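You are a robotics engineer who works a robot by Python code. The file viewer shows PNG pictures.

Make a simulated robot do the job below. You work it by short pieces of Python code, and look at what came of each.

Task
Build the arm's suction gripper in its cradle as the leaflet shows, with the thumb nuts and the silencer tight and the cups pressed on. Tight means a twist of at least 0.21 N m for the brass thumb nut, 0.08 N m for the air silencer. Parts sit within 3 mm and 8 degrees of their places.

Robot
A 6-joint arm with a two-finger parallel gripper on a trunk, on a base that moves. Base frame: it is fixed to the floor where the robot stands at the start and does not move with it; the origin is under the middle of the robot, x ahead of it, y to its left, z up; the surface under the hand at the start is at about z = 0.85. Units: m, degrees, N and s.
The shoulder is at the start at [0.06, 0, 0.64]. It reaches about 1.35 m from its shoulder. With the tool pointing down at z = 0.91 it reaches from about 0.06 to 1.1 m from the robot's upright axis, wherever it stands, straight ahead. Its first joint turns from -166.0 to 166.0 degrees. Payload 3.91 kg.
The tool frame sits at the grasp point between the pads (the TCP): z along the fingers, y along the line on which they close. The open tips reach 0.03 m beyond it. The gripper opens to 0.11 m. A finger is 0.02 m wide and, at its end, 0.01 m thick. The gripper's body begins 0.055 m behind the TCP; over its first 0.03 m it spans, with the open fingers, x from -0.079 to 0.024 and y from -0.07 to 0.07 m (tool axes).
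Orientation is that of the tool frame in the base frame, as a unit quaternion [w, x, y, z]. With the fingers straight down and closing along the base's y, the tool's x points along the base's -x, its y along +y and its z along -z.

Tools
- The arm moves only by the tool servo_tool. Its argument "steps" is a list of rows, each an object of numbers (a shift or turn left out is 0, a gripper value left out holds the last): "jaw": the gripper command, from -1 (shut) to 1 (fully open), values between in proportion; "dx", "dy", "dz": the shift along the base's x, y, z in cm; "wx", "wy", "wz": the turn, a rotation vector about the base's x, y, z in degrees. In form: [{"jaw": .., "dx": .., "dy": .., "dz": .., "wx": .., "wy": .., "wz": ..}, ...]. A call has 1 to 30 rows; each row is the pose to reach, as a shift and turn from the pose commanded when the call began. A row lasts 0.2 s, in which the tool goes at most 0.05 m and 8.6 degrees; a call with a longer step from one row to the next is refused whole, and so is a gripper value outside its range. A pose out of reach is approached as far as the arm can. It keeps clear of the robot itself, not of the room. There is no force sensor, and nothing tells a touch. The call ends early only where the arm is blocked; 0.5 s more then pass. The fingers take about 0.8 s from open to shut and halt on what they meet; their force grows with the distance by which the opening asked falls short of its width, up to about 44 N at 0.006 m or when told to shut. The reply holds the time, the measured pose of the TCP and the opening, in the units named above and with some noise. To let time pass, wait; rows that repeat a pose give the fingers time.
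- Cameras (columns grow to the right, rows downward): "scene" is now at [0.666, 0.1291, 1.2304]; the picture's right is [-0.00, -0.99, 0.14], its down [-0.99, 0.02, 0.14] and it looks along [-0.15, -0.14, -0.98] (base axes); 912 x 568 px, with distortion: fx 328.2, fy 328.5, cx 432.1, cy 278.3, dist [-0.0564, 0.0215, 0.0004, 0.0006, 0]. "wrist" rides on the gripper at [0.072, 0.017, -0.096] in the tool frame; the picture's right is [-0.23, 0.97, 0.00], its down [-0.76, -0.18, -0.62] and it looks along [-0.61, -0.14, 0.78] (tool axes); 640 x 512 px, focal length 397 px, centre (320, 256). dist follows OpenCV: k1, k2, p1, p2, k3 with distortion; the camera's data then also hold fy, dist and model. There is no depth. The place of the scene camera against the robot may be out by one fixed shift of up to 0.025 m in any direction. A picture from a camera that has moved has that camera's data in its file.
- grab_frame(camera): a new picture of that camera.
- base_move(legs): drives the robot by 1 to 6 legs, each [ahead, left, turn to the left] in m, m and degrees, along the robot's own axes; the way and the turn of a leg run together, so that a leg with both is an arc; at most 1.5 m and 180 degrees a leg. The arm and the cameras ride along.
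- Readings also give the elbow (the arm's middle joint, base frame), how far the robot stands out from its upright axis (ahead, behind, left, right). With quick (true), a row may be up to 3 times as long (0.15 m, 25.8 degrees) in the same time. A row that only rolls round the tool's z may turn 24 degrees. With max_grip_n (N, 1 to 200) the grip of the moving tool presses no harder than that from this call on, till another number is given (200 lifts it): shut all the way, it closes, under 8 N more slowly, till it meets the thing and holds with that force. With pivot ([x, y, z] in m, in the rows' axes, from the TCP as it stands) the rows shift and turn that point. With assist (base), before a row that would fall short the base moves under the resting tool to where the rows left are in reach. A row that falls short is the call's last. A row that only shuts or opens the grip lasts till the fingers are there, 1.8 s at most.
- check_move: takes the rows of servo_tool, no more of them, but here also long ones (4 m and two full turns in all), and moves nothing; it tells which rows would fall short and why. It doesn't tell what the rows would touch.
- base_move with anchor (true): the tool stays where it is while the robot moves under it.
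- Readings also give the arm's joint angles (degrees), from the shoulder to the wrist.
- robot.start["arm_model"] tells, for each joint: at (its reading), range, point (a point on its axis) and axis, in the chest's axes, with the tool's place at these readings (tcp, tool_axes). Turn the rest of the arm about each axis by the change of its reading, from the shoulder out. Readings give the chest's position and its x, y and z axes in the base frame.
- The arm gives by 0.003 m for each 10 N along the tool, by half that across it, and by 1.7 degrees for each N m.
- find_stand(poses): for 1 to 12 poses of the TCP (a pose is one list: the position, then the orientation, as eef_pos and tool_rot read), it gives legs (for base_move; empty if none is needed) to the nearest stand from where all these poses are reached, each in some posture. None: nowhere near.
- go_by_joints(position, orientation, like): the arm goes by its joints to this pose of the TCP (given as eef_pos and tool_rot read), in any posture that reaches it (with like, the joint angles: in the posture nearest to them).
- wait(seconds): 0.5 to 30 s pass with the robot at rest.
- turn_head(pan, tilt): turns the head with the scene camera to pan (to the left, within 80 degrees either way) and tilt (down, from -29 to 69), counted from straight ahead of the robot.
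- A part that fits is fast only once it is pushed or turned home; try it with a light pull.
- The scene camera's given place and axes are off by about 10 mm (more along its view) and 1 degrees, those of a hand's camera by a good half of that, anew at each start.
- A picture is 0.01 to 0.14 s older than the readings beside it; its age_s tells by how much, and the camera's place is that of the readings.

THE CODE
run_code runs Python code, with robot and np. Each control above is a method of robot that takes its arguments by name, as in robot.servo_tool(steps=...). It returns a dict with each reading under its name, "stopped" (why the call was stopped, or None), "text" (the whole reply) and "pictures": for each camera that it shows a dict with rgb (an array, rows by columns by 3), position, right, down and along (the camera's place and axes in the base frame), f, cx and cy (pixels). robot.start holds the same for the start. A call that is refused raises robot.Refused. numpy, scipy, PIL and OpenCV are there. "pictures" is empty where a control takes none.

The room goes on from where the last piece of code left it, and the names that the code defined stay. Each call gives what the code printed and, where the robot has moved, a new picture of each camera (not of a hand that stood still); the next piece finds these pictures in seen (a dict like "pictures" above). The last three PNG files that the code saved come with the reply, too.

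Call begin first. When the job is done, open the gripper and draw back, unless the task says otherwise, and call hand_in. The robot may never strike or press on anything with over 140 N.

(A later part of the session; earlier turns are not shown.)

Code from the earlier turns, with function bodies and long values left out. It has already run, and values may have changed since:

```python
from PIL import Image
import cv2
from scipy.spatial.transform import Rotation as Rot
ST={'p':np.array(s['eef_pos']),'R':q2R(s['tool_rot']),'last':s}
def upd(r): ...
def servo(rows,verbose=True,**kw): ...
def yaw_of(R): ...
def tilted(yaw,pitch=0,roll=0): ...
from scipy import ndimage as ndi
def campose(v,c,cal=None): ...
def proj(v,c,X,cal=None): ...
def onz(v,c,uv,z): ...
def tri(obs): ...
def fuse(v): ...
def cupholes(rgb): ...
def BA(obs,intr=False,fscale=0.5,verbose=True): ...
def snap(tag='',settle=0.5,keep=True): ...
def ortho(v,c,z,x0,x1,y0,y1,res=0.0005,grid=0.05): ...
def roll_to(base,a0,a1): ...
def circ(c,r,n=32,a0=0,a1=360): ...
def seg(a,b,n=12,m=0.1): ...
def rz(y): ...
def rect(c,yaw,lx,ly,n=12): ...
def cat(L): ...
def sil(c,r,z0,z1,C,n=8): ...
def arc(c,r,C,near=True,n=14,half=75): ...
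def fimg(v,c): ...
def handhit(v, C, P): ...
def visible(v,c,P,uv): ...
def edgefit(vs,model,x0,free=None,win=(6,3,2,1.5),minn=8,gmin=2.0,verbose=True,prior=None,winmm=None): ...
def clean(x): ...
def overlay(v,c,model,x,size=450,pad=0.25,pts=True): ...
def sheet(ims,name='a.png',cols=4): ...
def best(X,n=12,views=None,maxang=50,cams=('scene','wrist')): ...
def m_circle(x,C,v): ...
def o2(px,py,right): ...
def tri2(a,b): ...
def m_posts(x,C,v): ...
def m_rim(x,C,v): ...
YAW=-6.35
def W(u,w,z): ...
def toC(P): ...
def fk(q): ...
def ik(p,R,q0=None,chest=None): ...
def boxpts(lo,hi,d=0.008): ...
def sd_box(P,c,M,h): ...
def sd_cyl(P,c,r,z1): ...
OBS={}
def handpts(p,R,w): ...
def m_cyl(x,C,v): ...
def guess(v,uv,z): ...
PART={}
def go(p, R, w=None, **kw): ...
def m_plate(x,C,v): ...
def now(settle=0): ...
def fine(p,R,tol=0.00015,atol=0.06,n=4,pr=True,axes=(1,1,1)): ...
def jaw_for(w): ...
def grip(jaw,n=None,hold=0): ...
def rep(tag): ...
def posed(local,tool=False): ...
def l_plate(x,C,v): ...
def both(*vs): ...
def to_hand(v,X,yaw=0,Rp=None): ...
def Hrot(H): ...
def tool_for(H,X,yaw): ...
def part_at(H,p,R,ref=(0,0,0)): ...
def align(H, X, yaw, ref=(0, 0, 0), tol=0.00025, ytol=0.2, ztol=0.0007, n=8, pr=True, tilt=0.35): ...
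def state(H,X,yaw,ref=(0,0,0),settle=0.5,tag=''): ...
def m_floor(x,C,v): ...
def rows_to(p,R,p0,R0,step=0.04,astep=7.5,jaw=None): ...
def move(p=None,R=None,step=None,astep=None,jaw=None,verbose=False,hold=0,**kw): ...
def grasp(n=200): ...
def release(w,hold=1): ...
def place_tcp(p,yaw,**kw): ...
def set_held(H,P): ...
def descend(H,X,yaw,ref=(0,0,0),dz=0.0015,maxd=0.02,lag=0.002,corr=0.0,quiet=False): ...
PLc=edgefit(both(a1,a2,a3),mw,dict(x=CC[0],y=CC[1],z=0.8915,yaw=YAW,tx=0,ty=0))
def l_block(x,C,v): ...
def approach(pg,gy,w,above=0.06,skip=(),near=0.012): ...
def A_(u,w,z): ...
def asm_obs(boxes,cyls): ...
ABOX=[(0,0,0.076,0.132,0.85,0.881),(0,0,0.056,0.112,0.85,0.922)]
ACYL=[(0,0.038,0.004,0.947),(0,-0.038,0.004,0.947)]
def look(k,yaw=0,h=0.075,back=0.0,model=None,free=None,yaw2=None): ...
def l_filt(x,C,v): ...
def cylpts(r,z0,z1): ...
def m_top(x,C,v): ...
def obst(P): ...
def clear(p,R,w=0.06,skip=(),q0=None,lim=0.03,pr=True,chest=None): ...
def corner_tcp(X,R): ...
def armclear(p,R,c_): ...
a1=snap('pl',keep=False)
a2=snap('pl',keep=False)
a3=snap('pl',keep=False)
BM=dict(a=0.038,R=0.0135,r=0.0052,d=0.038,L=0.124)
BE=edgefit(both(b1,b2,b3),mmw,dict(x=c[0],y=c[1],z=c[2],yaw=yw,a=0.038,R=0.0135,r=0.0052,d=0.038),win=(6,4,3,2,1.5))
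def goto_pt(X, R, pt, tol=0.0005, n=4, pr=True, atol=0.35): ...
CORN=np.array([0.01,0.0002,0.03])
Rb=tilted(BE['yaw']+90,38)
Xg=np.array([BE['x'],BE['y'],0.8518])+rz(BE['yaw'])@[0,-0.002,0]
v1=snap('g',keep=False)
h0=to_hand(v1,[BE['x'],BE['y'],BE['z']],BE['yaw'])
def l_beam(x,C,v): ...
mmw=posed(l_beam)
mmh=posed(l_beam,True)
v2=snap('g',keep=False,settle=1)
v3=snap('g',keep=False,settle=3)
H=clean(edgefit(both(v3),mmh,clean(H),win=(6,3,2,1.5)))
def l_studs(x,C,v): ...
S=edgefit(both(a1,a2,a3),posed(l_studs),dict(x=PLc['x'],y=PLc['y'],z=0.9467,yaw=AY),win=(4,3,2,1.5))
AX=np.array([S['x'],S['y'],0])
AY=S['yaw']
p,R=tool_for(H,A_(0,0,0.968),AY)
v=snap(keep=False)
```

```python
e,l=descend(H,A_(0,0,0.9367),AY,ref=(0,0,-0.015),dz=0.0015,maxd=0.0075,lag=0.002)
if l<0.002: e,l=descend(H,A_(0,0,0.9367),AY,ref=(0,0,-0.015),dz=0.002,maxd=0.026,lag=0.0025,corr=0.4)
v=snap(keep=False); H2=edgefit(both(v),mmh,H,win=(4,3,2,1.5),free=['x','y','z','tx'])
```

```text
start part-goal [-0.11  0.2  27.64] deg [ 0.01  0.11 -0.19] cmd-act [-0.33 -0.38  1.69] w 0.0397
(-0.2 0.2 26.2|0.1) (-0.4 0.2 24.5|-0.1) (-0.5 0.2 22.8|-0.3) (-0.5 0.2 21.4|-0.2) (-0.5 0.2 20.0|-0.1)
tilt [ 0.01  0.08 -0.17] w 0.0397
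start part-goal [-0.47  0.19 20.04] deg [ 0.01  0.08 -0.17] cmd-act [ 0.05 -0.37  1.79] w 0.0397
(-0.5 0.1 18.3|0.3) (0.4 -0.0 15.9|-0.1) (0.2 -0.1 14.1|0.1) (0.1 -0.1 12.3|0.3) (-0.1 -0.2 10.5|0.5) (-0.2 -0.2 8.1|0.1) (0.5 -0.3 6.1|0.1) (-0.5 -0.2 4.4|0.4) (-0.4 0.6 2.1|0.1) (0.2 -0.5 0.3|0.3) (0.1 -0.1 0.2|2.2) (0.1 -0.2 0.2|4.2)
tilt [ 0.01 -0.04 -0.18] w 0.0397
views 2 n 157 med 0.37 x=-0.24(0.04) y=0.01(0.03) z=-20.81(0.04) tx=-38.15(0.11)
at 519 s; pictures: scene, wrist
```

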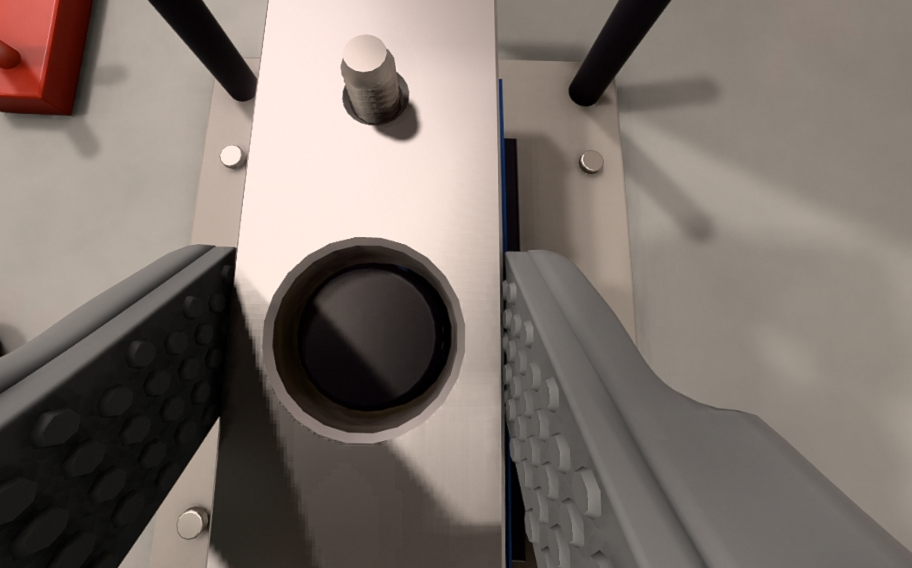

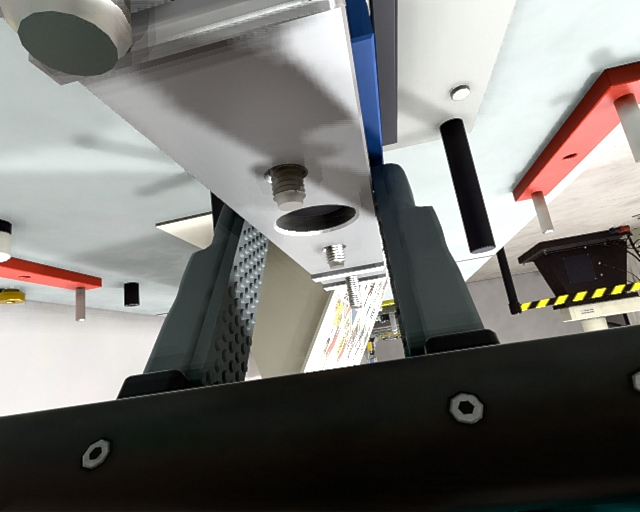

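```python
move(ST['p']+[0,0,0.004]); release(0.058)
ABOX.append((0,0,0.04,0.252,0.9217,0.941)); ACYL+= [(0,0.104,0.004,0.958),(0,-0.104,0.004,0.958)]; asm_obs(ABOX,ACYL)
move(ST['p']+[0,0,0.07],step=0.015)
go(W(0,0,1.04),tilted(60)); a1=snap('pl',keep=False)
go(W(0,0,1.02),tilted(YAW)); a2=snap('pl',keep=False)
go(W(0,0,1.02),tilted(-70)); a3=snap('pl',keep=False)
BEc=edgefit(both(a1,a2,a3),mmw,dict(x=AX[0],y=AX[1],z=0.9367,yaw=AY,tx=0,ty=0),win=(4,3,2,1.5))
def l_studs(x,C,v):
    L=[]
    for sg in (1,-1):
        q=np.array([0,sg*x.get('d',0.038),0]); L+=[sil(q,0.0039,-0.008,-0.002,C,4),circ(q,0.00296,16)]
    return cat(L)
S=edgefit(both(a1,a2,a3),posed(l_studs),dict(x=AX[0],y=AX[1],z=0.9465,yaw=AY),win=(4,3,2,1.5))
go([0.36,-0.17,0.99],tilted(YAW))
PART['nutA']['h']=0.009
f,a,b=look('nutA',YAW,h=0.07)
sheet([overlay(u,c_,m_cyl,f,400,0.4) for u,c_ in both(a,b)])
```

```text
width 0.0577
views 6 n 537 med 0.29 x=459.13(0.02) y=40.46(0.03) z=937.07(0.05) yaw=-6.40(0.03) tx=-0.02(0.08) ty=-1.23(0.16)
views 6 n 274 med 0.21 x=458.93(0.02) y=40.82(0.02) z=946.18(0.04) yaw=-6.41(0.03)
views 4 n 226 med 0.3 x=340.32(0.04) y=-198.53(0.03) z=865.06(0.06) r=13.22(0.03) ri=5.02(0.03)
at 537 s; pictures: scene, wrist, a.png
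```

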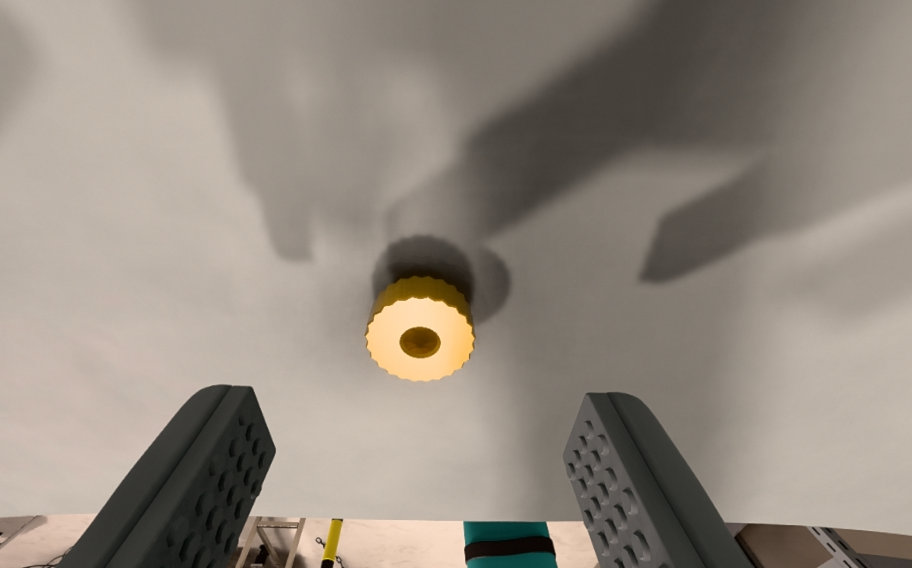

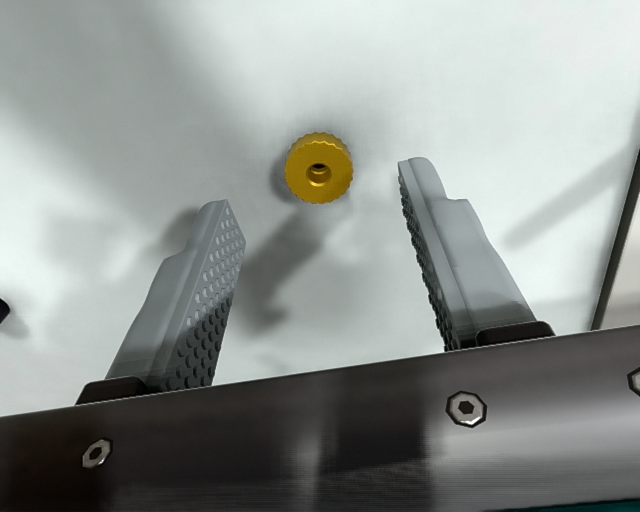

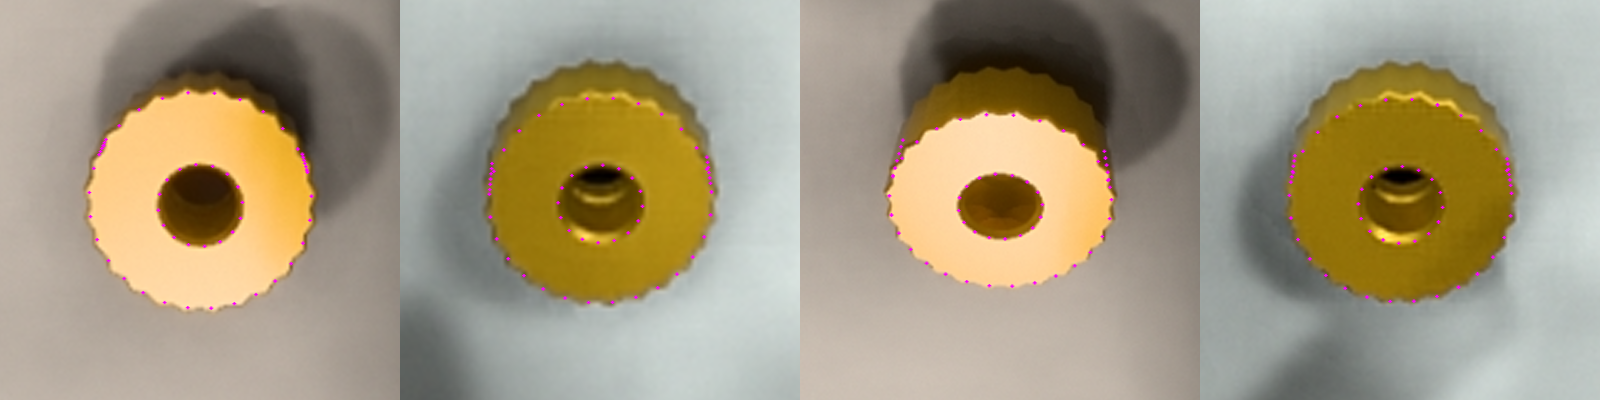

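```python
pg=np.array([f['x'],f['y'],0.858+0.0298])
approach(pg,YAW,0.040,above=0.03,skip=('nutA',))
grip(jaw_for(0.033)); grasp(10)
a0,_=now(0.5); c0=ST['p'].copy(); out=[]
for i in range(16):
    move(ST['p']-[0,0,0.001]); a,_=now(0.5); out.append((round((c0-ST['p'])[2]*1000,1),round((a0-a)[2]*1000,1)))
    if a0[2]-a[2]>0.003: break
print(out, ST['last']['width'])
move(c0-[0,0,(a0-a)[2]]); release(0.036)
```

```text
align 3 err mm [-0.07  0.35 -0.36] deg [ 0.11 -0.19  0.12] cmd-act [-0.21  0.55  1.47]
align 2 err mm [-0.67 -0.55 -0.26] deg [ 0.11 -0.19  0.12] cmd-act [-0.09  0.42  1.13]
width 0.0325
width 0.0269
holding 0.0269
[(np.float64(1.0), np.float64(0.0)), (np.float64(2.0), np.float64(0.1)), (np.float64(3.0), np.float64(0.1)), (np.float64(4.0), np.float64(1.0)), (np.float64(5.0), np.float64(1.6)), (np.float64(6.0), np.float64(3.0))] 0.0271
width 0.0357
at 555 s; pictures: scene, wrist
```

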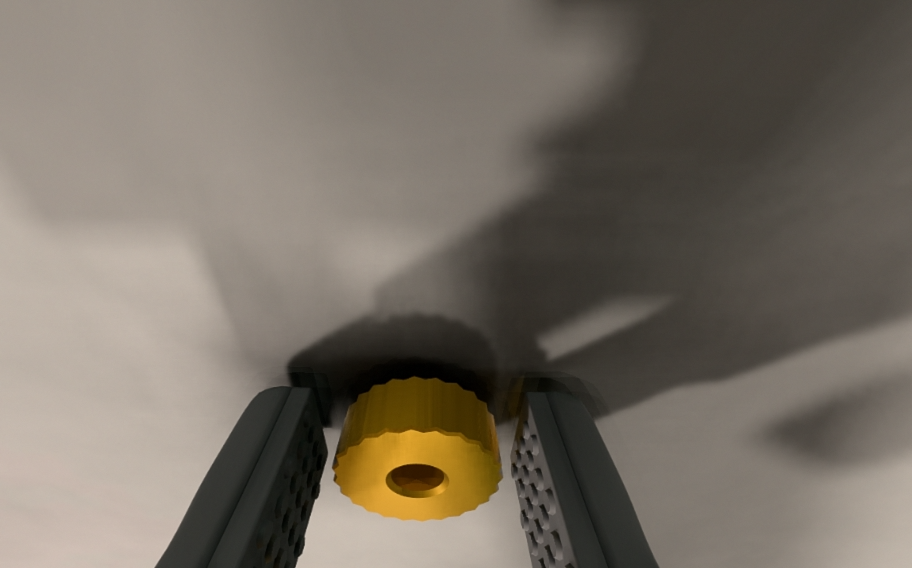

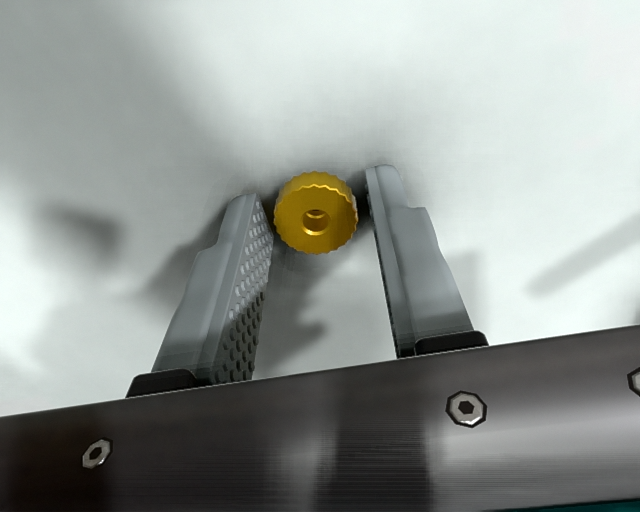

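```python
move(ST['p']+[0,0,0.008]); move(ST['p']-[0,0,0.004]); grip(jaw_for(0.032)); grasp(25)
a0,_=now(0.5); c0=ST['p'].copy(); out=[]; print(a0)
for i in range(16):
    move(ST['p']-[0,0,0.001]); a,_=now(0.5); out.append('%.1f:%.1f'%((c0-ST['p'])[2]*1000,(a0-a)[2]*1000))
    if a0[2]-a[2]>0.003: break
print(out, ST['last']['width'])
move(c0-[0,0,(a0-a)[2]]); release(0.036)
def l_nut(x,C,v): return cat([circ([0,0,0],0.0132,36),circ([0,0,0],0.005,24)])
mnw=posed(l_nut); mnh=posed(l_nut,True)
move(ST['p']+[0,0,0.02],step=0.01); v=snap(keep=False)
f=edgefit(both(v),mnw,dict(x=f['x'],y=f['y'],z=0.865,yaw=0),free=['x','y','z'],win=(8,4,2,1.5))
pg=np.array([f['x'],f['y'],0.8535+0.0298])
move(ST['p']-[0,0,0.012],step=0.006); place_tcp(pg+[0,0,0.006],YAW); move(ST['p']-[0,0,0.006]); place_tcp(pg,YAW,n=4,tol=0.0003)
grip(jaw_for(0.032)); grasp(25); OBS.pop('nutA')
v1=snap('g',keep=False); h0=to_hand(v1,[f['x'],f['y'],0.865],YAW); print({k:round(float(q),4) for k,q in h0.items()})
move(ST['p']+[0,0,0.015],step=0.006); v2=snap('g',keep=False)
H=clean(edgefit(both(v2),mnh,h0,free=['x','y','z'],win=(6,3,2,1.5)))
sheet([overlay(u,c_,mnh,H,450,0.4) for u,c_ in both(v2)],cols=2)
```

```text
width 0.0332
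width 0.0266
holding 0.0264
[ 0.3406 -0.1979  0.8885]
['1.0:0.0', '2.0:0.0', '3.0:0.1', '4.0:0.1', '5.0:0.5', '6.0:0.9', '7.0:1.9', '8.0:2.5', '9.0:3.1'] 0.0263
width 0.0365
views 2 n 122 med 0.28 x=340.85(0.05) y=-197.90(0.03) z=865.06(0.05)
align 3 err mm [0.14 0.08 0.07] deg [-0.23  0.15  0.09] cmd-act [-0.19  0.75  1.72]
align 2 err mm [ 0.34 -0.11 -0.04] deg [-0.23  0.14  0.08] cmd-act [0.58 0.36 1.54]
width 0.0325
width 0.0264
holding 0.0264
{'x': -0.0002, 'y': 0.0003, 'z': -0.0184, 'tx': -0.1954, 'ty': 0.0734, 'yaw': 0.0955}
views 2 n 118 med 0.46 x=-0.29(0.07) y=0.18(0.05) z=-18.30(0.05)
at 582 s; pictures: scene, wrist, a.png
```

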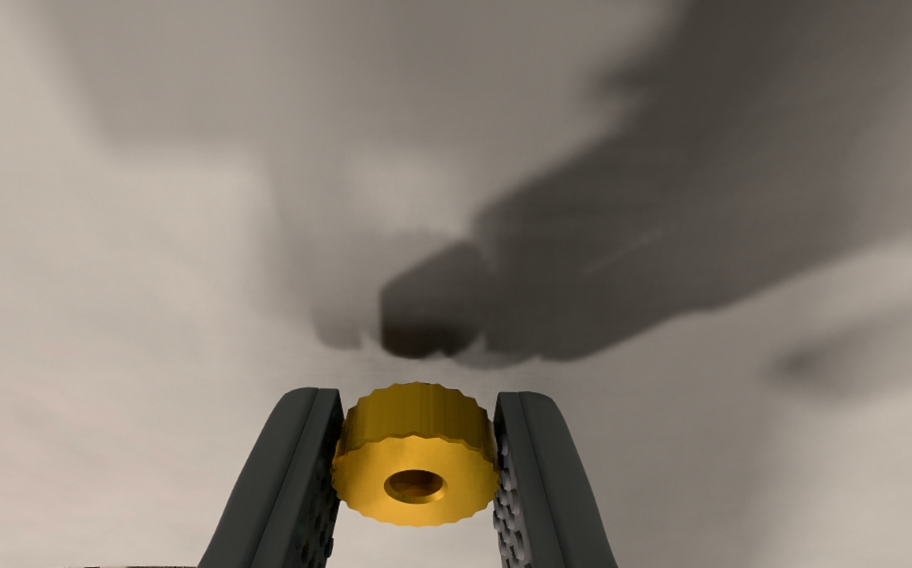

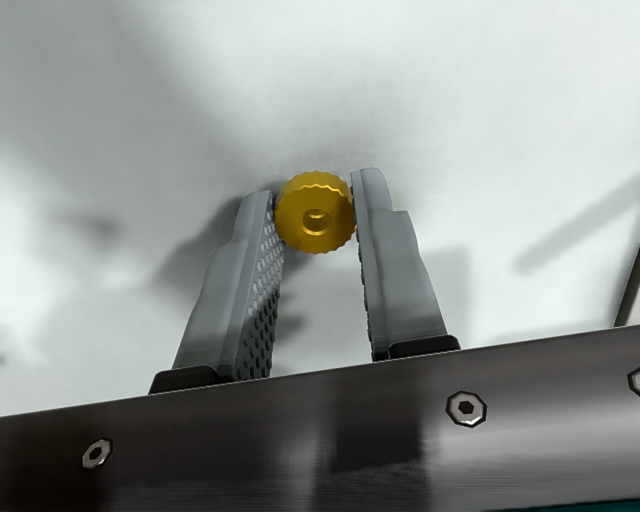

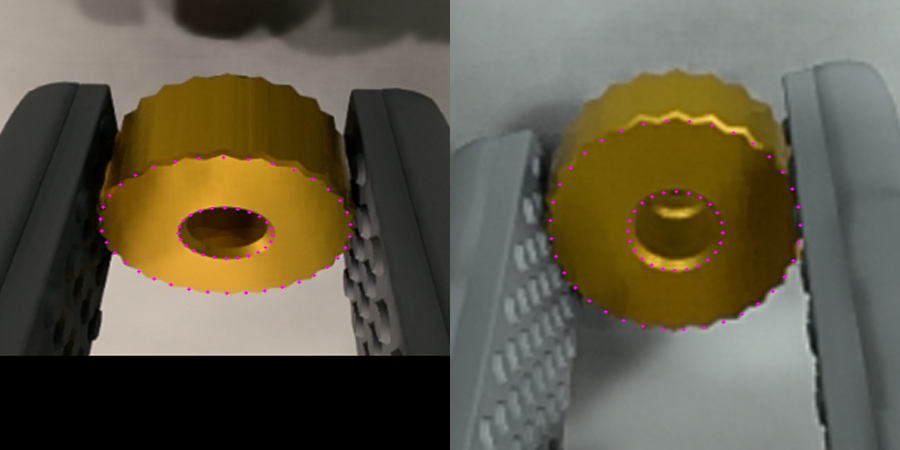

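```python
def roll(dyaw,dz=0.0,astep=None):
    n=max(1,int(np.ceil(abs(dyaw)/150)))
    for i in range(n):
        ax=ST['R'].apply([0,0,-1]); Rn=Rot.from_rotvec(ax*dyaw/n,degrees=True)*ST['R']
        r=move(ST['p']+[0,0,dz/n],Rn,astep=astep or 8.0)
    return r
def turn_to(p,yaw,**kw):
    # go to p with an upright tool at this yaw, the long way round if the wrist needs it
    J=ST['last']['joint angles']; y0=yaw_of(ST['R']); az=-J[0]; y0+=360*round((az-J[6]-y0)/360); p0=ST['p'].copy()
    n=max(1,int(np.ceil(abs(yaw-y0)/120)))
    for a in np.linspace(0,1,n+1)[1:]: go(p0+(np.array(p)-p0)*a,tilted(y0+(yaw-y0)*a),**kw)
def stud(S,sg,d=0.038): return np.array([S['x'],S['y'],S['z']])+rz(S['yaw'])@[0,sg*d,0]
set_held(H,cylpts(0.0135,-0.015,0))
XS=stud(S,-1); Y0=165
go(ST['p']+[0,0,0.11],ST['R'])
turn_to([XS[0],XS[1],1.01],Y0)
p,R=tool_for(H,XS+[0,0,0.015+0.006],Y0); go(p,R,step=0.008)
align(H,XS+[0,0,0.015+0.002],Y0,ref=(0,0,-0.015),ytol=3)
v=snap(keep=False); edgefit(both(v),mnh,H,free=['x','y','z'],win=(4,2,1.5))
e,l=descend(H,np.array([XS[0],XS[1],0.9378+0.015]),Y0,ref=(0,0,-0.015),dz=0.001,maxd=0.012,lag=0.0015)
print(ST['last']['joint angles'])
```

```text
min clear {'fing-asm': 12, 'part-asm': 10}
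align 1 err mm [-0.14  0.04 -0.04] deg [0.19 0.02 0.35] cmd-act [ 0.63 -0.14  1.13]
views 2 n 112 med 0.35 x=-0.37(0.04) y=0.24(0.03) z=-18.33(0.04)
start part-goal [ 0.14 -0.04 10.42] deg [-0.19 -0.01 -0.35] cmd-act [ 0.63 -0.14  1.13] w 0.0264
(0.6 -0.0 9.4|0.0) (0.1 0.2 8.2|-0.2) (-0.1 0.4 6.8|-0.6) (0.2 0.3 5.3|-1.1) (0.2 0.3 5.3|-0.2) (0.3 0.3 5.3|0.9) (0.2 0.3 5.2|1.8)
tilt [-0.05 -0.08 -0.31] w 0.0264
[-26.0, -1.2, 0.0, 101.3, -0.2, 79.9, -138.7]
at 604 s; pictures: scene, wrist
```

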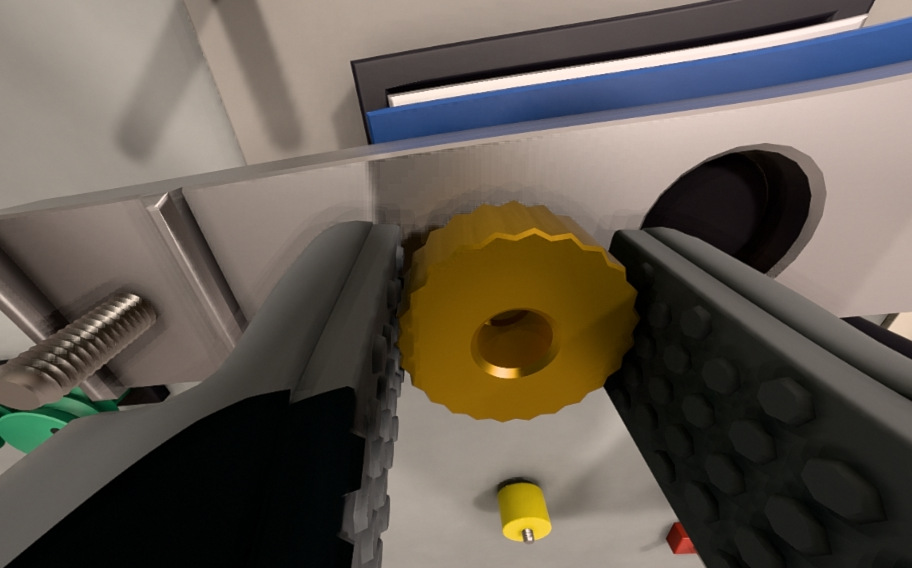

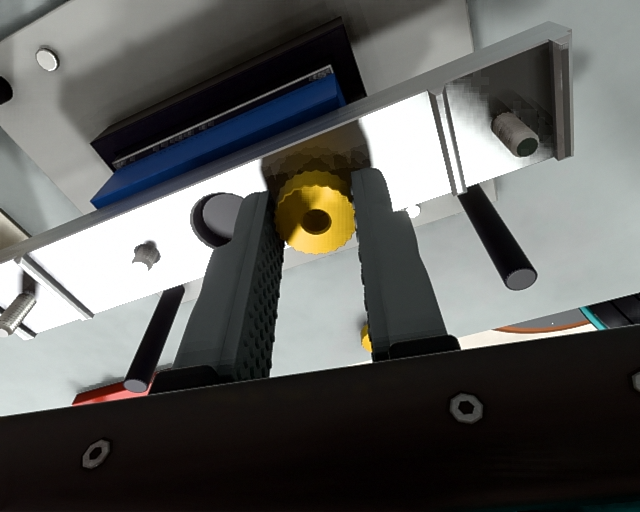

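```python
def twist_state(H,X,ref=(0,0,0)):
    a,Ra=now(0.5); Q,Rp=part_at(H,a,Ra,ref); e=Q-(np.array(X)+ref); lagy=(Ra*ST['R'].inv()).as_rotvec(degrees=True)[2]
    return e,(ST['p']-a),lagy,yaw_of(Ra)
def stroke(H,X,total,chunk=40,pitch=0.00125,stoplag=None,ref=(0,0,0)):
    out=[]; done=0
    while done<total-1e-6:
        c=min(chunk,total-done); roll(-c,-pitch*c/360); done+=c
        e,d,ly,y=twist_state(H,X,ref); out.append('%d:(%.1f %.1f %.2f|dz%.1f|%.2f)'%(y,*(e*1000),d[2]*1000,ly))
        if stoplag is not None and ly>stoplag: break
    print(' '.join(out),'w',ST['last']['width'],'J7',ST['last']['joint angles'][6]); return e,d,ly,done
XN=np.array([XS[0],XS[1],0.9378+0.015])
e,d,ly,_=stroke(H,XN,280,40)
v=snap(keep=False); H2=edgefit(both(v),mnh,H,free=['x','y','z'],win=(6,3,2,1.5))
```

```text
125:(0.2 0.3 5.09|dz-0.7|0.13) 84:(0.4 0.3 4.94|dz-0.7|-0.20) 45:(0.4 0.2 4.79|dz-0.7|0.13) 4:(0.3 0.1 4.65|dz-0.7|-0.07) -35:(0.3 0.1 4.48|dz-0.6|-0.18) -75:(0.3 0.1 4.34|dz-0.6|-0.12) -115:(0.2 0.1 4.17|dz-0.6|-0.02) w 0.0264 J7 140.9
views 2 n 110 med 0.47 x=-0.22(0.06) y=0.11(0.06) z=-18.29(0.05)
at 620 s; pictures: scene, wrist
```

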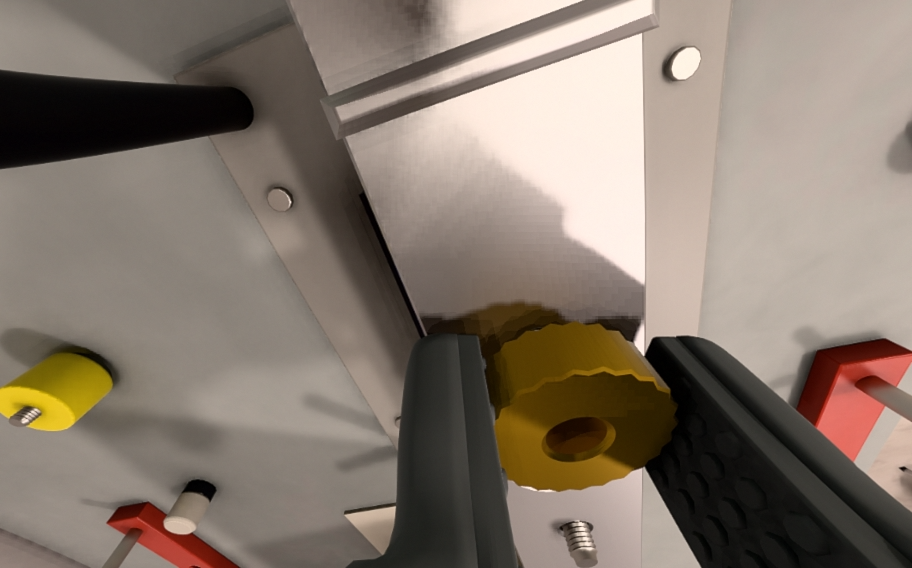

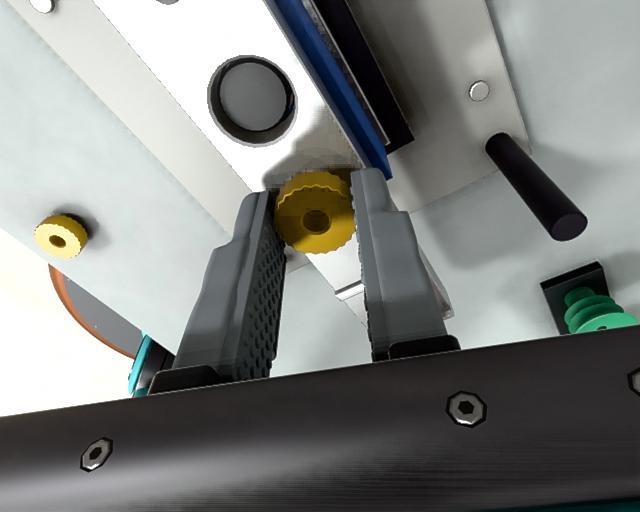

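```python
def knurl(v,top,N=24,r0=0.0132,cams=('wrist',),spec=False):
    # phase of the teeth round the top rim (world angle, deg, modulo 360/N)
    tot=0; S_=0
    for c in cams:
        a=np.radians(np.arange(0,360,1.0)); rr=np.linspace(r0-0.0007,r0+0.0009,7)
        P=np.array(top)+np.stack([np.cos(a)[:,None]*rr,np.sin(a)[:,None]*rr,np.zeros((360,7))],-1)
        uv=proj(v,c,P).astype(np.float32); im=cv2.remap(v[c]['rgb'].astype(np.float32),uv[...,0],uv[...,1],cv2.INTER_CUBIC)
        y=((im[...,0]-im[...,2])/(im.sum(-1)+30)).mean(1); C,_=campose(v,c); ac=np.arctan2(C[1]-top[1],C[0]-top[0])
        wgt=np.clip(-np.cos(a-ac)-0.3,0,1); y=(y-ndi.uniform_filter1d(y,int(round(360/N)),mode='wrap'))*wgt
        S_=S_+np.abs(np.fft.rfft(y)); tot+=(y*np.exp(1j*N*a)).sum()
    if spec: return S_
    return (np.degrees(np.angle(tot))/N)%(360/N),abs(tot)
top=part_at(H,v['p'],v['R'])[0]; sp=knurl(v,top,spec=True); print(sp[14:36].round(1),np.argmax(sp[10:])+10)
def regrip(Xtop,y0,back,F,wopen=0.036,wnear=0.032,hz=-0.0183,relieve=0.0015):
    move(ST['p']+[0,0,relieve]); release(wopen); roll(back,astep=20)
    align(dict(x=0,y=0.0002,z=hz,yaw=0),Xtop,y0,tol=0.0004,ytol=3,n=3,pr=False,ztol=0.0006,tilt=0.4)
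    grip(jaw_for(wnear)); grasp(F); u=snap(keep=False,settle=0); return u
def nut_in_hand(u,Xtop):
    h=to_hand(u,Xtop,yaw_of(u['R'])); return clean(edgefit(both(u),mnh,h,free=['x','y','z'],win=(5,3,2,1.5),verbose=False))
for k in range(2):
    top=np.array([XS[0],XS[1],XN[2]+e[2]])
    u=regrip(top,Y0,280,25,relieve=0.0015 if k==0 else 0.0003); H=nut_in_hand(u,top); print('H',np.array([H['x'],H['y'],H['z']])*1000,'top-seat',(part_at(H,u['p'],u['R'])[0]-XN)*1000)
    e,d,ly,_=stroke(H,XN,280,70,pitch=0.0014,stoplag=0.45)
```

```text
[0.1 0.1 0.  0.  0.  0.1 0.2 0.5 1.  1.2 1.2 0.8 0.3 0.1 0.2 0.2 0.1 0.1 0.1 0.1 0.1 0.1] 23
width 0.0363
width 0.0324
width 0.0268
holding 0.0268
H [ -0.417    0.3078 -18.4767] top-seat [ 0.1674 -0.0829  4.342 ]
94:(0.1 -0.1 4.09|dz1.3|0.09) 24:(0.2 0.1 3.82|dz1.2|-0.11) -45:(0.2 0.2 3.52|dz1.3|-0.06) -115:(0.3 0.2 3.32|dz1.2|-0.05) w 0.0267 J7 141.1
width 0.0359
width 0.0314
width 0.027
holding 0.027
H [  0.5309   0.2298 -18.1073] top-seat [0.2366 0.2914 3.3162]
94:(0.3 0.5 3.11|dz1.7|-0.13) 24:(0.4 0.6 2.87|dz1.7|-0.16) -45:(0.6 0.3 2.57|dz1.7|-0.14) -115:(0.5 -0.1 2.40|dz1.6|-0.49) w 0.027 J7 141.4
at 664 s; pictures: scene, wrist
```

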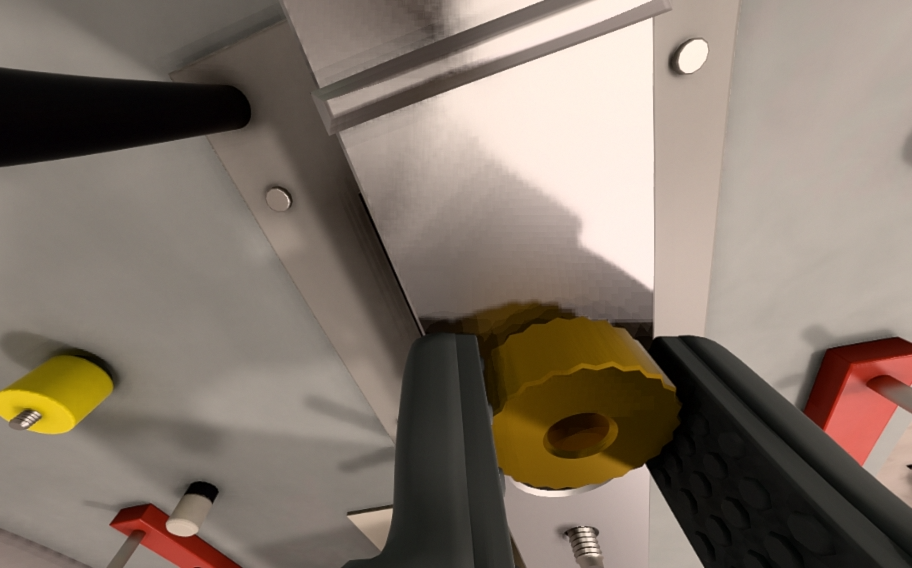

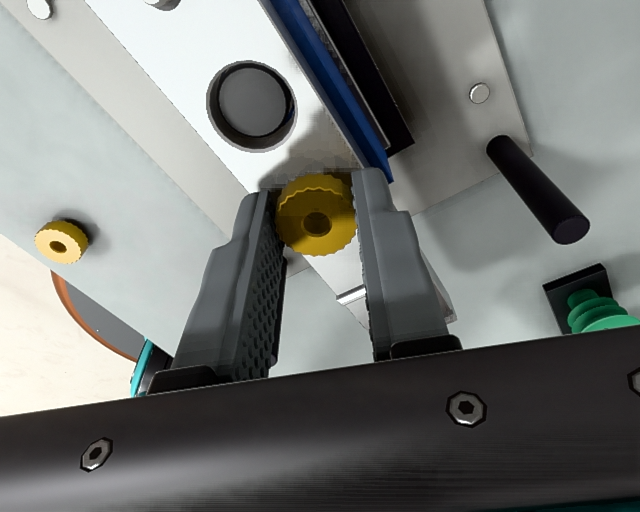

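```python
def grip(jaw,n=None,hold=0,pr=False):
    kw={} if n is None else dict(max_grip_n=n)
    r=servo([dict(jaw=float(jaw))]*(1+hold),verbose=False,**kw)
    if pr: print('width',r['width'])
    return r
def grasp(n=200,pr=True):
    r=grip(-1,n); r=upd(robot.wait(seconds=0.5)); ST['hold']=r['width']
    if pr: print('holding',r['width'])
    return r
def regrip(Xtop,y0,back,F,wopen=0.036,wnear=0.032,hz=-0.0183,relieve=0.0003):
    move(ST['p']+[0,0,relieve]); release(wopen); roll(back,astep=20)
    align(dict(x=0,y=0.0002,z=hz,yaw=0),Xtop,y0,tol=0.0004,ytol=3,n=3,pr=False,ztol=0.0006,tilt=0.4)
    grip(jaw_for(wnear)); grasp(F,False); u=snap(keep=False,settle=0); return u
def kphase(u,H):
    top=part_at(H,u['p'],u['R'])[0]; ph,amp=knurl(u,top); return (ph-yaw_of(u['R']))%15,amp
def stroke(H,X,total,chunk=40,pitch=0.00125,stoplag=None,stopslip=None,pr=True):
    out=[]; done=0; u=snap(keep=False,settle=0); k0,_=kphase(u,H); slip=0; lags=[]
    while done<total-1e-6:
        c=min(chunk,total-done); roll(-c,-pitch*c/360); done+=c
        u=snap(keep=False); Q,Rp=part_at(H,u['p'],u['R']); e=Q-X; d=ST['p']-u['p']; ly=(u['R']*ST['R'].inv()).as_rotvec(degrees=True)[2]
        k,amp=kphase(u,H); ds=(k-k0+4)%15-4; slip+=ds; k0=k; lags.append(ly)
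        out.append('%d:(z%.2f dz%.1f lag%.2f s%.1f)'%(yaw_of(u['R']),e[2]*1000,d[2]*1000,ly,slip))
        if stoplag is not None and ly>stoplag: break
        if stopslip is not None and slip>stopslip: break
    if pr: print(' '.join(out),'xy',(e[:2]*1000).round(1),'w',ST['last']['width'])
    return e,slip,lags,done
for k in range(2):
    top=np.array([XS[0],XS[1],XN[2]+e[2]])
    u=regrip(top,Y0,280,25); H=nut_in_hand(u,top); print('H',np.array([H['x'],H['y'],H['z']])*1000,'top-seat',(part_at(H,u['p'],u['R'])[0]-XN)*1000)
    e,slip,lags,done=stroke(H,XN,280,70 if k==0 else 35,stoplag=0.5,stopslip=4)
```

```text
H [ -0.2407   0.283  -17.9694] top-seat [ 0.5214 -0.1009  2.3324]
94:(z2.12 dz1.6 lag0.03 s-1.1) 24:(z1.84 dz1.7 lag-0.09 s-0.7) -45:(z1.56 dz1.7 lag-0.18 s-1.0) -115:(z1.34 dz1.7 lag-0.26 s-0.8) xy [ 0.6 -0. ] w 0.0265
H [ -0.2331   0.3226 -18.2506] top-seat [ 0.5477 -0.1781  1.3475]
129:(z1.27 dz1.7 lag-0.21 s0.2) 94:(z1.14 dz1.7 lag-0.11 s-0.0) 59:(z0.97 dz1.7 lag-0.39 s0.3) 24:(z0.96 dz1.6 lag-0.02 s0.5) -10:(z0.84 dz1.6 lag-0.24 s1.9) -45:(z0.79 dz1.5 lag-0.27 s5.6) xy [0.1 0.6] w 0.0269
at 705 s; pictures: scene, wrist
```

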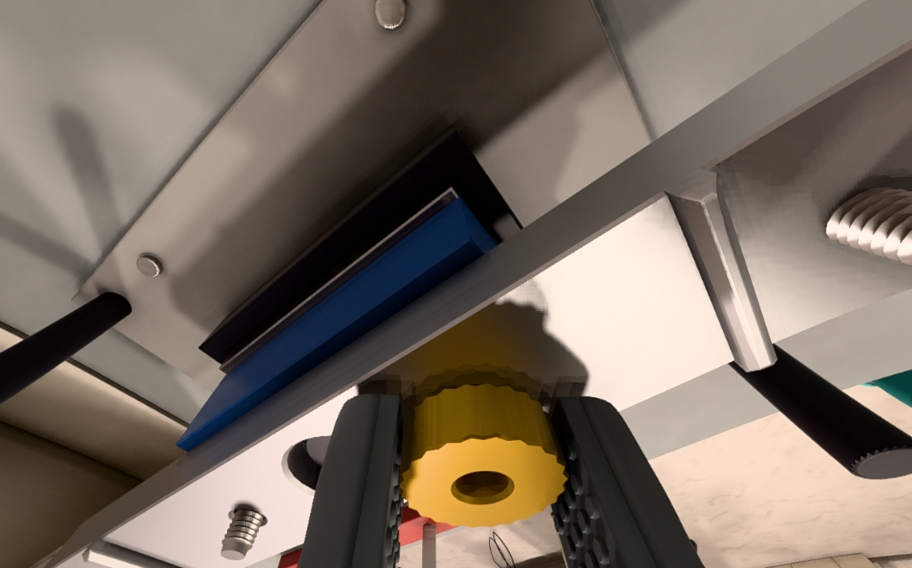

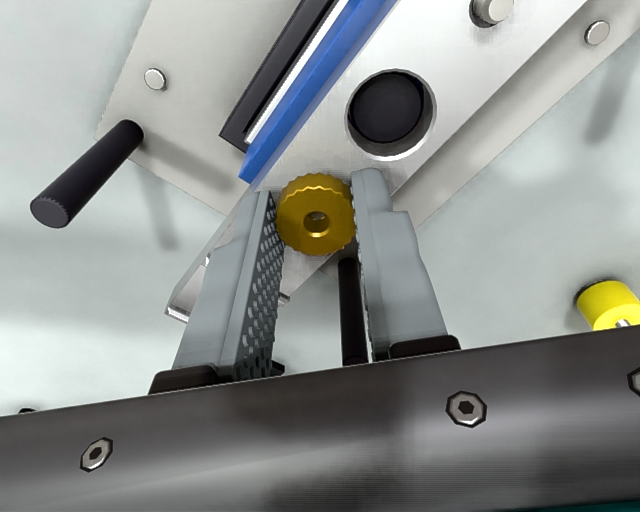

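```python
def polar(u,H,c='wrist'):
    top=part_at(H,u['p'],u['R'])[0]; y=np.radians(yaw_of(u['R']))
    a=y+np.radians(np.arange(-90,270,0.4)); rr=np.linspace(0.0155,0.0110,40)
    P=np.array(top)+np.stack([np.cos(a)[None]*rr[:,None],np.sin(a)[None]*rr[:,None],np.zeros((40,len(a)))],-1)
    uv=proj(u,c,P).astype(np.float32); im=cv2.remap(u[c]['rgb'],uv[...,0],uv[...,1],cv2.INTER_CUBIC)
    return im
U=[snap(keep=False,settle=0)]; out=[]
for i in range(8):
    roll(-5,-0.00125*5/360); u=snap(keep=False); U.append(u)
    out.append('z%.2f lag%.2f k%.1f(%.1f)'%((part_at(H,u['p'],u['R'])[0]-XN)[2]*1000,(u['R']*ST['R'].inv()).as_rotvec(degrees=True)[2],*kphase(u,H)))
print(out)
Image.fromarray(np.vstack([np.hstack([polar(u,H),polar(u,H,'scene')]) for u in U])).save('a.png')
```

```text
['z0.77 lag-0.23 k12.4(1.5)', 'z0.74 lag-0.13 k12.2(1.5)', 'z0.72 lag-0.07 k12.3(1.5)', 'z0.72 lag-0.16 k12.8(1.5)', 'z0.74 lag-0.13 k12.8(1.4)', 'z0.75 lag-0.05 k12.9(1.6)', 'z0.75 lag0.05 k12.8(1.6)', 'z0.75 lag-0.02 k13.1(1.6)']
at 714 s; pictures: scene, wrist, a.png
```

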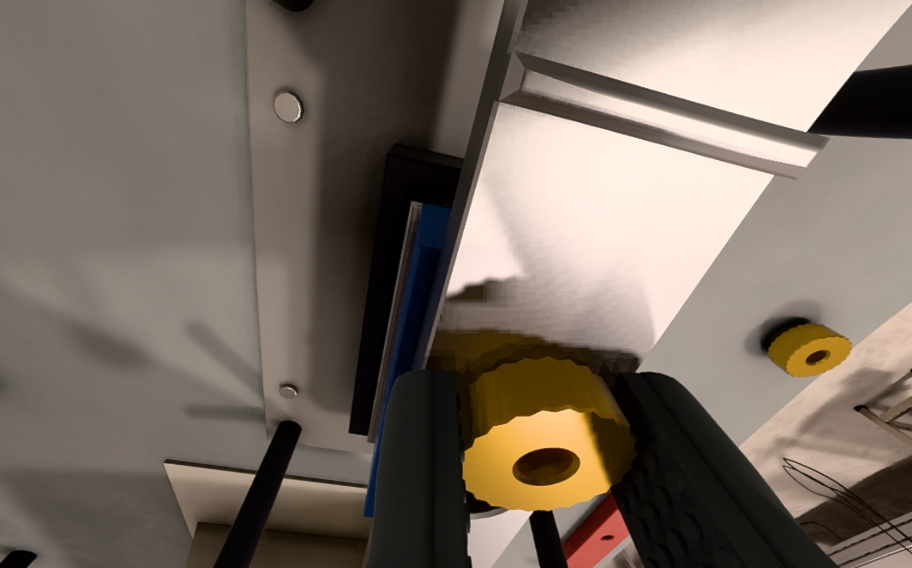

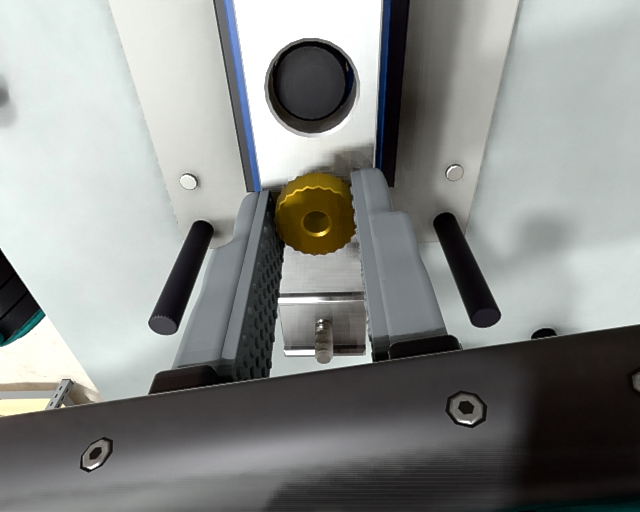

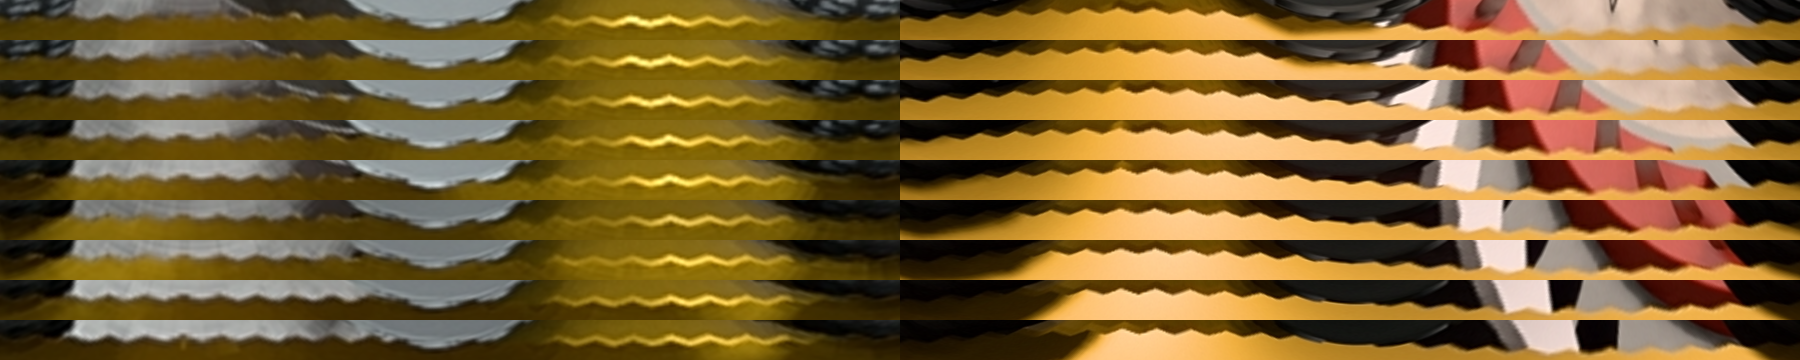

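```python
def nut_world(u,top):
    f=edgefit(both(u),mnw,dict(x=top[0],y=top[1],z=top[2],yaw=0),free=['x','y','z'],win=(8,4,2,1.5),verbose=False); return np.array([f['x'],f['y'],f['z']])
def stroke(top,X,total,chunk=40,pitch=0.00125,stoplag=None,stopslip=None,pr=True):
    out=[]; done=0; u=snap(keep=False,settle=0); top=nut_world(u,top); k0=(knurl(u,top)[0]-yaw_of(u['R']))%15; slip=0; lags=[]
    while done<total-1e-6:
        c=min(chunk,total-done); roll(-c,-pitch*c/360); done+=c
        u=snap(keep=False); top=nut_world(u,top-[0,0,pitch*c/360]); d=ST['p']-u['p']; ly=(u['R']*ST['R'].inv()).as_rotvec(degrees=True)[2]
        k=(knurl(u,top)[0]-yaw_of(u['R']))%15; ds=(k-k0+4)%15-4; slip+=ds; k0=k; lags.append(ly)
        out.append('%d:(z%.2f dz%.1f lag%.2f s%.1f)'%(yaw_of(u['R']),(top-X)[2]*1000,d[2]*1000,ly,slip))
        if stoplag is not None and ly>stoplag: break
        if stopslip is not None and slip>stopslip: break
    h=to_hand(u,top)
    if pr: print(' '.join(out),'xy',((top-X)[:2]*1000).round(1),'inhand %.1f %.1f %.1f'%(h['x']*1000,h['y']*1000,h['z']*1000),'w',ST['last']['width'])
    return top,slip,lags,done
top=nut_world(U[-1],part_at(H,U[-1]['p'],U[-1]['R'])[0]); print((top-XN)*1000,to_hand(U[-1],top))
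u=regrip(top,Y0,250,25)
top,slip,lags,done=stroke(top,XN,280,10,stoplag=0.5,stopslip=12)
```

```text
[ 0.6141 -0.2186  0.4971] {'x': np.float64(0.000479605455609989), 'y': np.float64(0.0001774492629655682), 'z': np.float64(-0.01850476158458633), 'tx': np.float64(0.04866774784577468), 'ty': np.float64(-0.23936776597677634), 'yaw': np.float64(85.11446294031823)}
154:(z0.58 dz1.2 lag-0.17 s0.3) 144:(z0.45 dz1.2 lag-0.15 s0.6) 134:(z0.47 dz1.2 lag-0.07 s1.0) 124:(z0.41 dz1.2 lag-0.30 s1.0) 114:(z0.35 dz1.2 lag-0.10 s1.5) 104:(z0.34 dz1.2 lag-0.34 s0.9) 94:(z0.22 dz1.1 lag-0.20 s0.7) 84:(z0.09 dz1.2 lag0.04 s0.5) 74:(z0.18 dz1.0 lag-0.00 s9.2) 65:(z0.26 dz0.8 lag0.10 s10.9) 54:(z0.28 dz0.8 lag-0.03 s12.6) xy [0.4 0. ] inhand 0.2 0.0 -18.4 w 0.0265
at 739 s; pictures: scene, wrist
```

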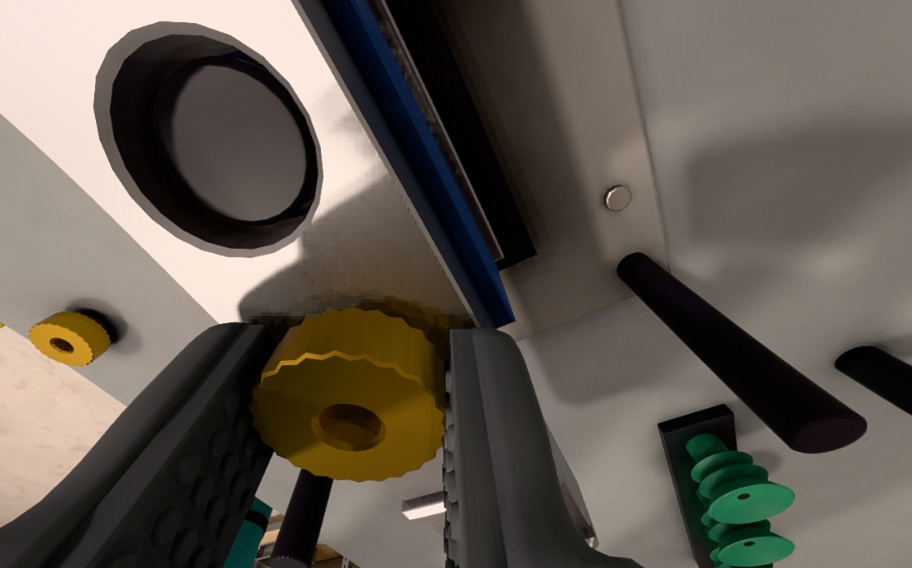

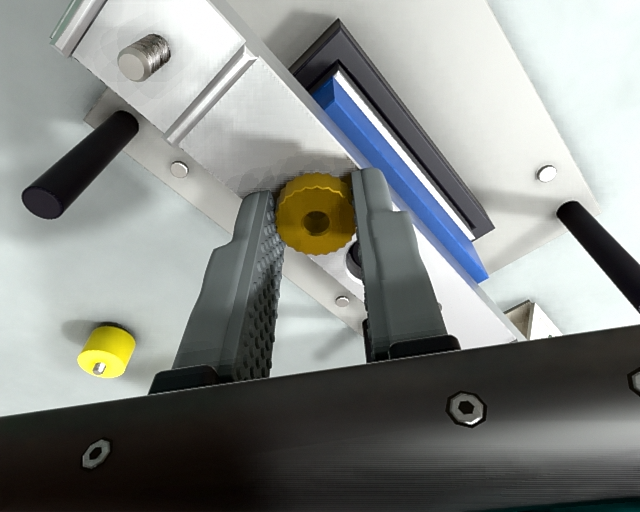

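```python
def creep(top,n,chunk=3,stopslip=12,stoplag=0.9):
    u=snap(keep=False,settle=0); top=nut_world(u,top); k0=(knurl(u,top)[0]-yaw_of(u['R']))%15; slip=0; out=[]; lags=[]
    for i in range(n):
        roll(-chunk); u=snap(keep=False); top=nut_world(u,top); ly=(u['R']*ST['R'].inv()).as_rotvec(degrees=True)[2]
        k=(knurl(u,top)[0]-yaw_of(u['R']))%15; slip+=(k-k0+5)%15-5; k0=k; lags.append(ly)
        out.append('%d:(lag%.2f s%.1f w%.1f)'%(yaw_of(u['R']),ly,slip,u['r']['width']*1000))
        if slip>stopslip or ly>stoplag: break
    print(' '.join(out),'z %.2f'%((top-XN)[2]*1000)); return top,slip,lags
top,slip,lags=creep(top,16)
```

```text
51:(lag0.04 s0.4 w26.5) 49:(lag0.25 s0.8 w26.5) 46:(lag0.19 s0.4 w26.5) 43:(lag0.13 s1.2 w26.5) 40:(lag0.31 s1.9 w26.5) 36:(lag0.09 s1.3 w26.5) 34:(lag0.34 s1.3 w26.5) 31:(lag0.16 s2.0 w26.5) 28:(lag0.44 s4.3 w26.5) 24:(lag0.05 s6.8 w26.9) 22:(lag0.27 s9.3 w27.2) 18:(lag0.04 s12.3 w27.0) z 0.05
at 752 s; pictures: scene, wrist
```

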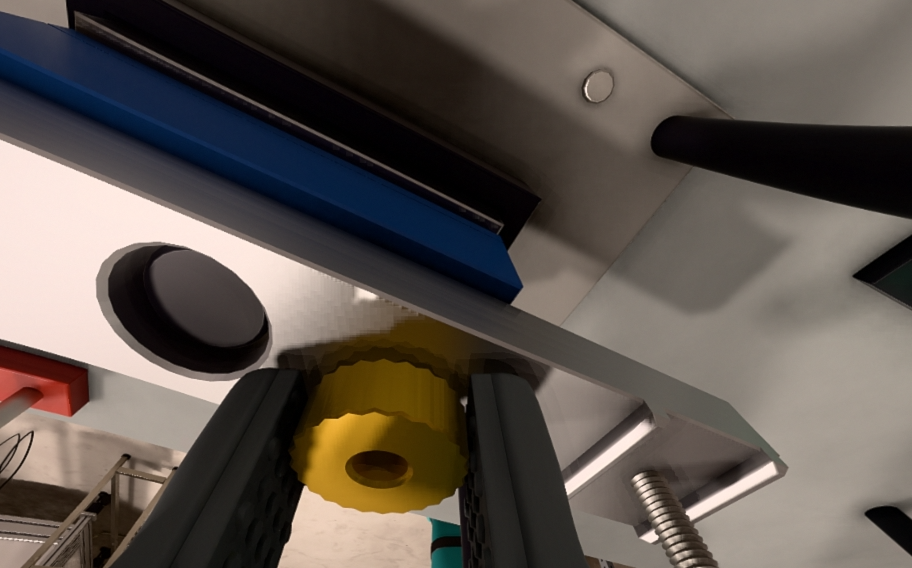

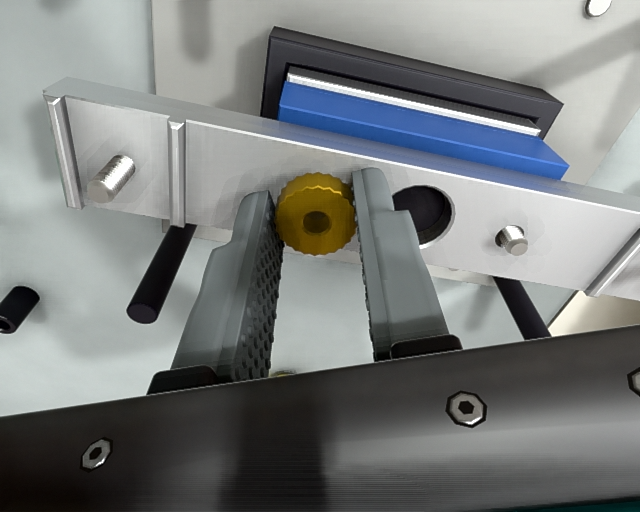

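```python
u=regrip(top,120,102,38)
top,slip,lags=creep(top,24,chunk=3,stopslip=18)
```

```text
118:(lag0.22 s0.6 w26.1) 115:(lag0.38 s1.3 w26.1) 112:(lag0.26 s1.7 w26.1) 109:(lag0.21 s0.8 w26.2) 106:(lag0.27 s1.7 w26.2) 103:(lag0.27 s1.7 w26.2) 100:(lag0.26 s2.1 w26.2) 97:(lag0.25 s1.5 w26.2) 94:(lag0.33 s1.9 w26.2) 91:(lag0.30 s4.4 w26.4) 88:(lag0.24 s7.0 w26.7) 85:(lag0.14 s9.5 w26.9) 82:(lag0.46 s10.6 w27.0) 79:(lag0.21 s13.9 w27.0) 75:(lag-0.05 s17.8 w26.9) 73:(lag0.13 s20.1 w26.7) z 0.15
at 778 s; pictures: scene, wrist
```

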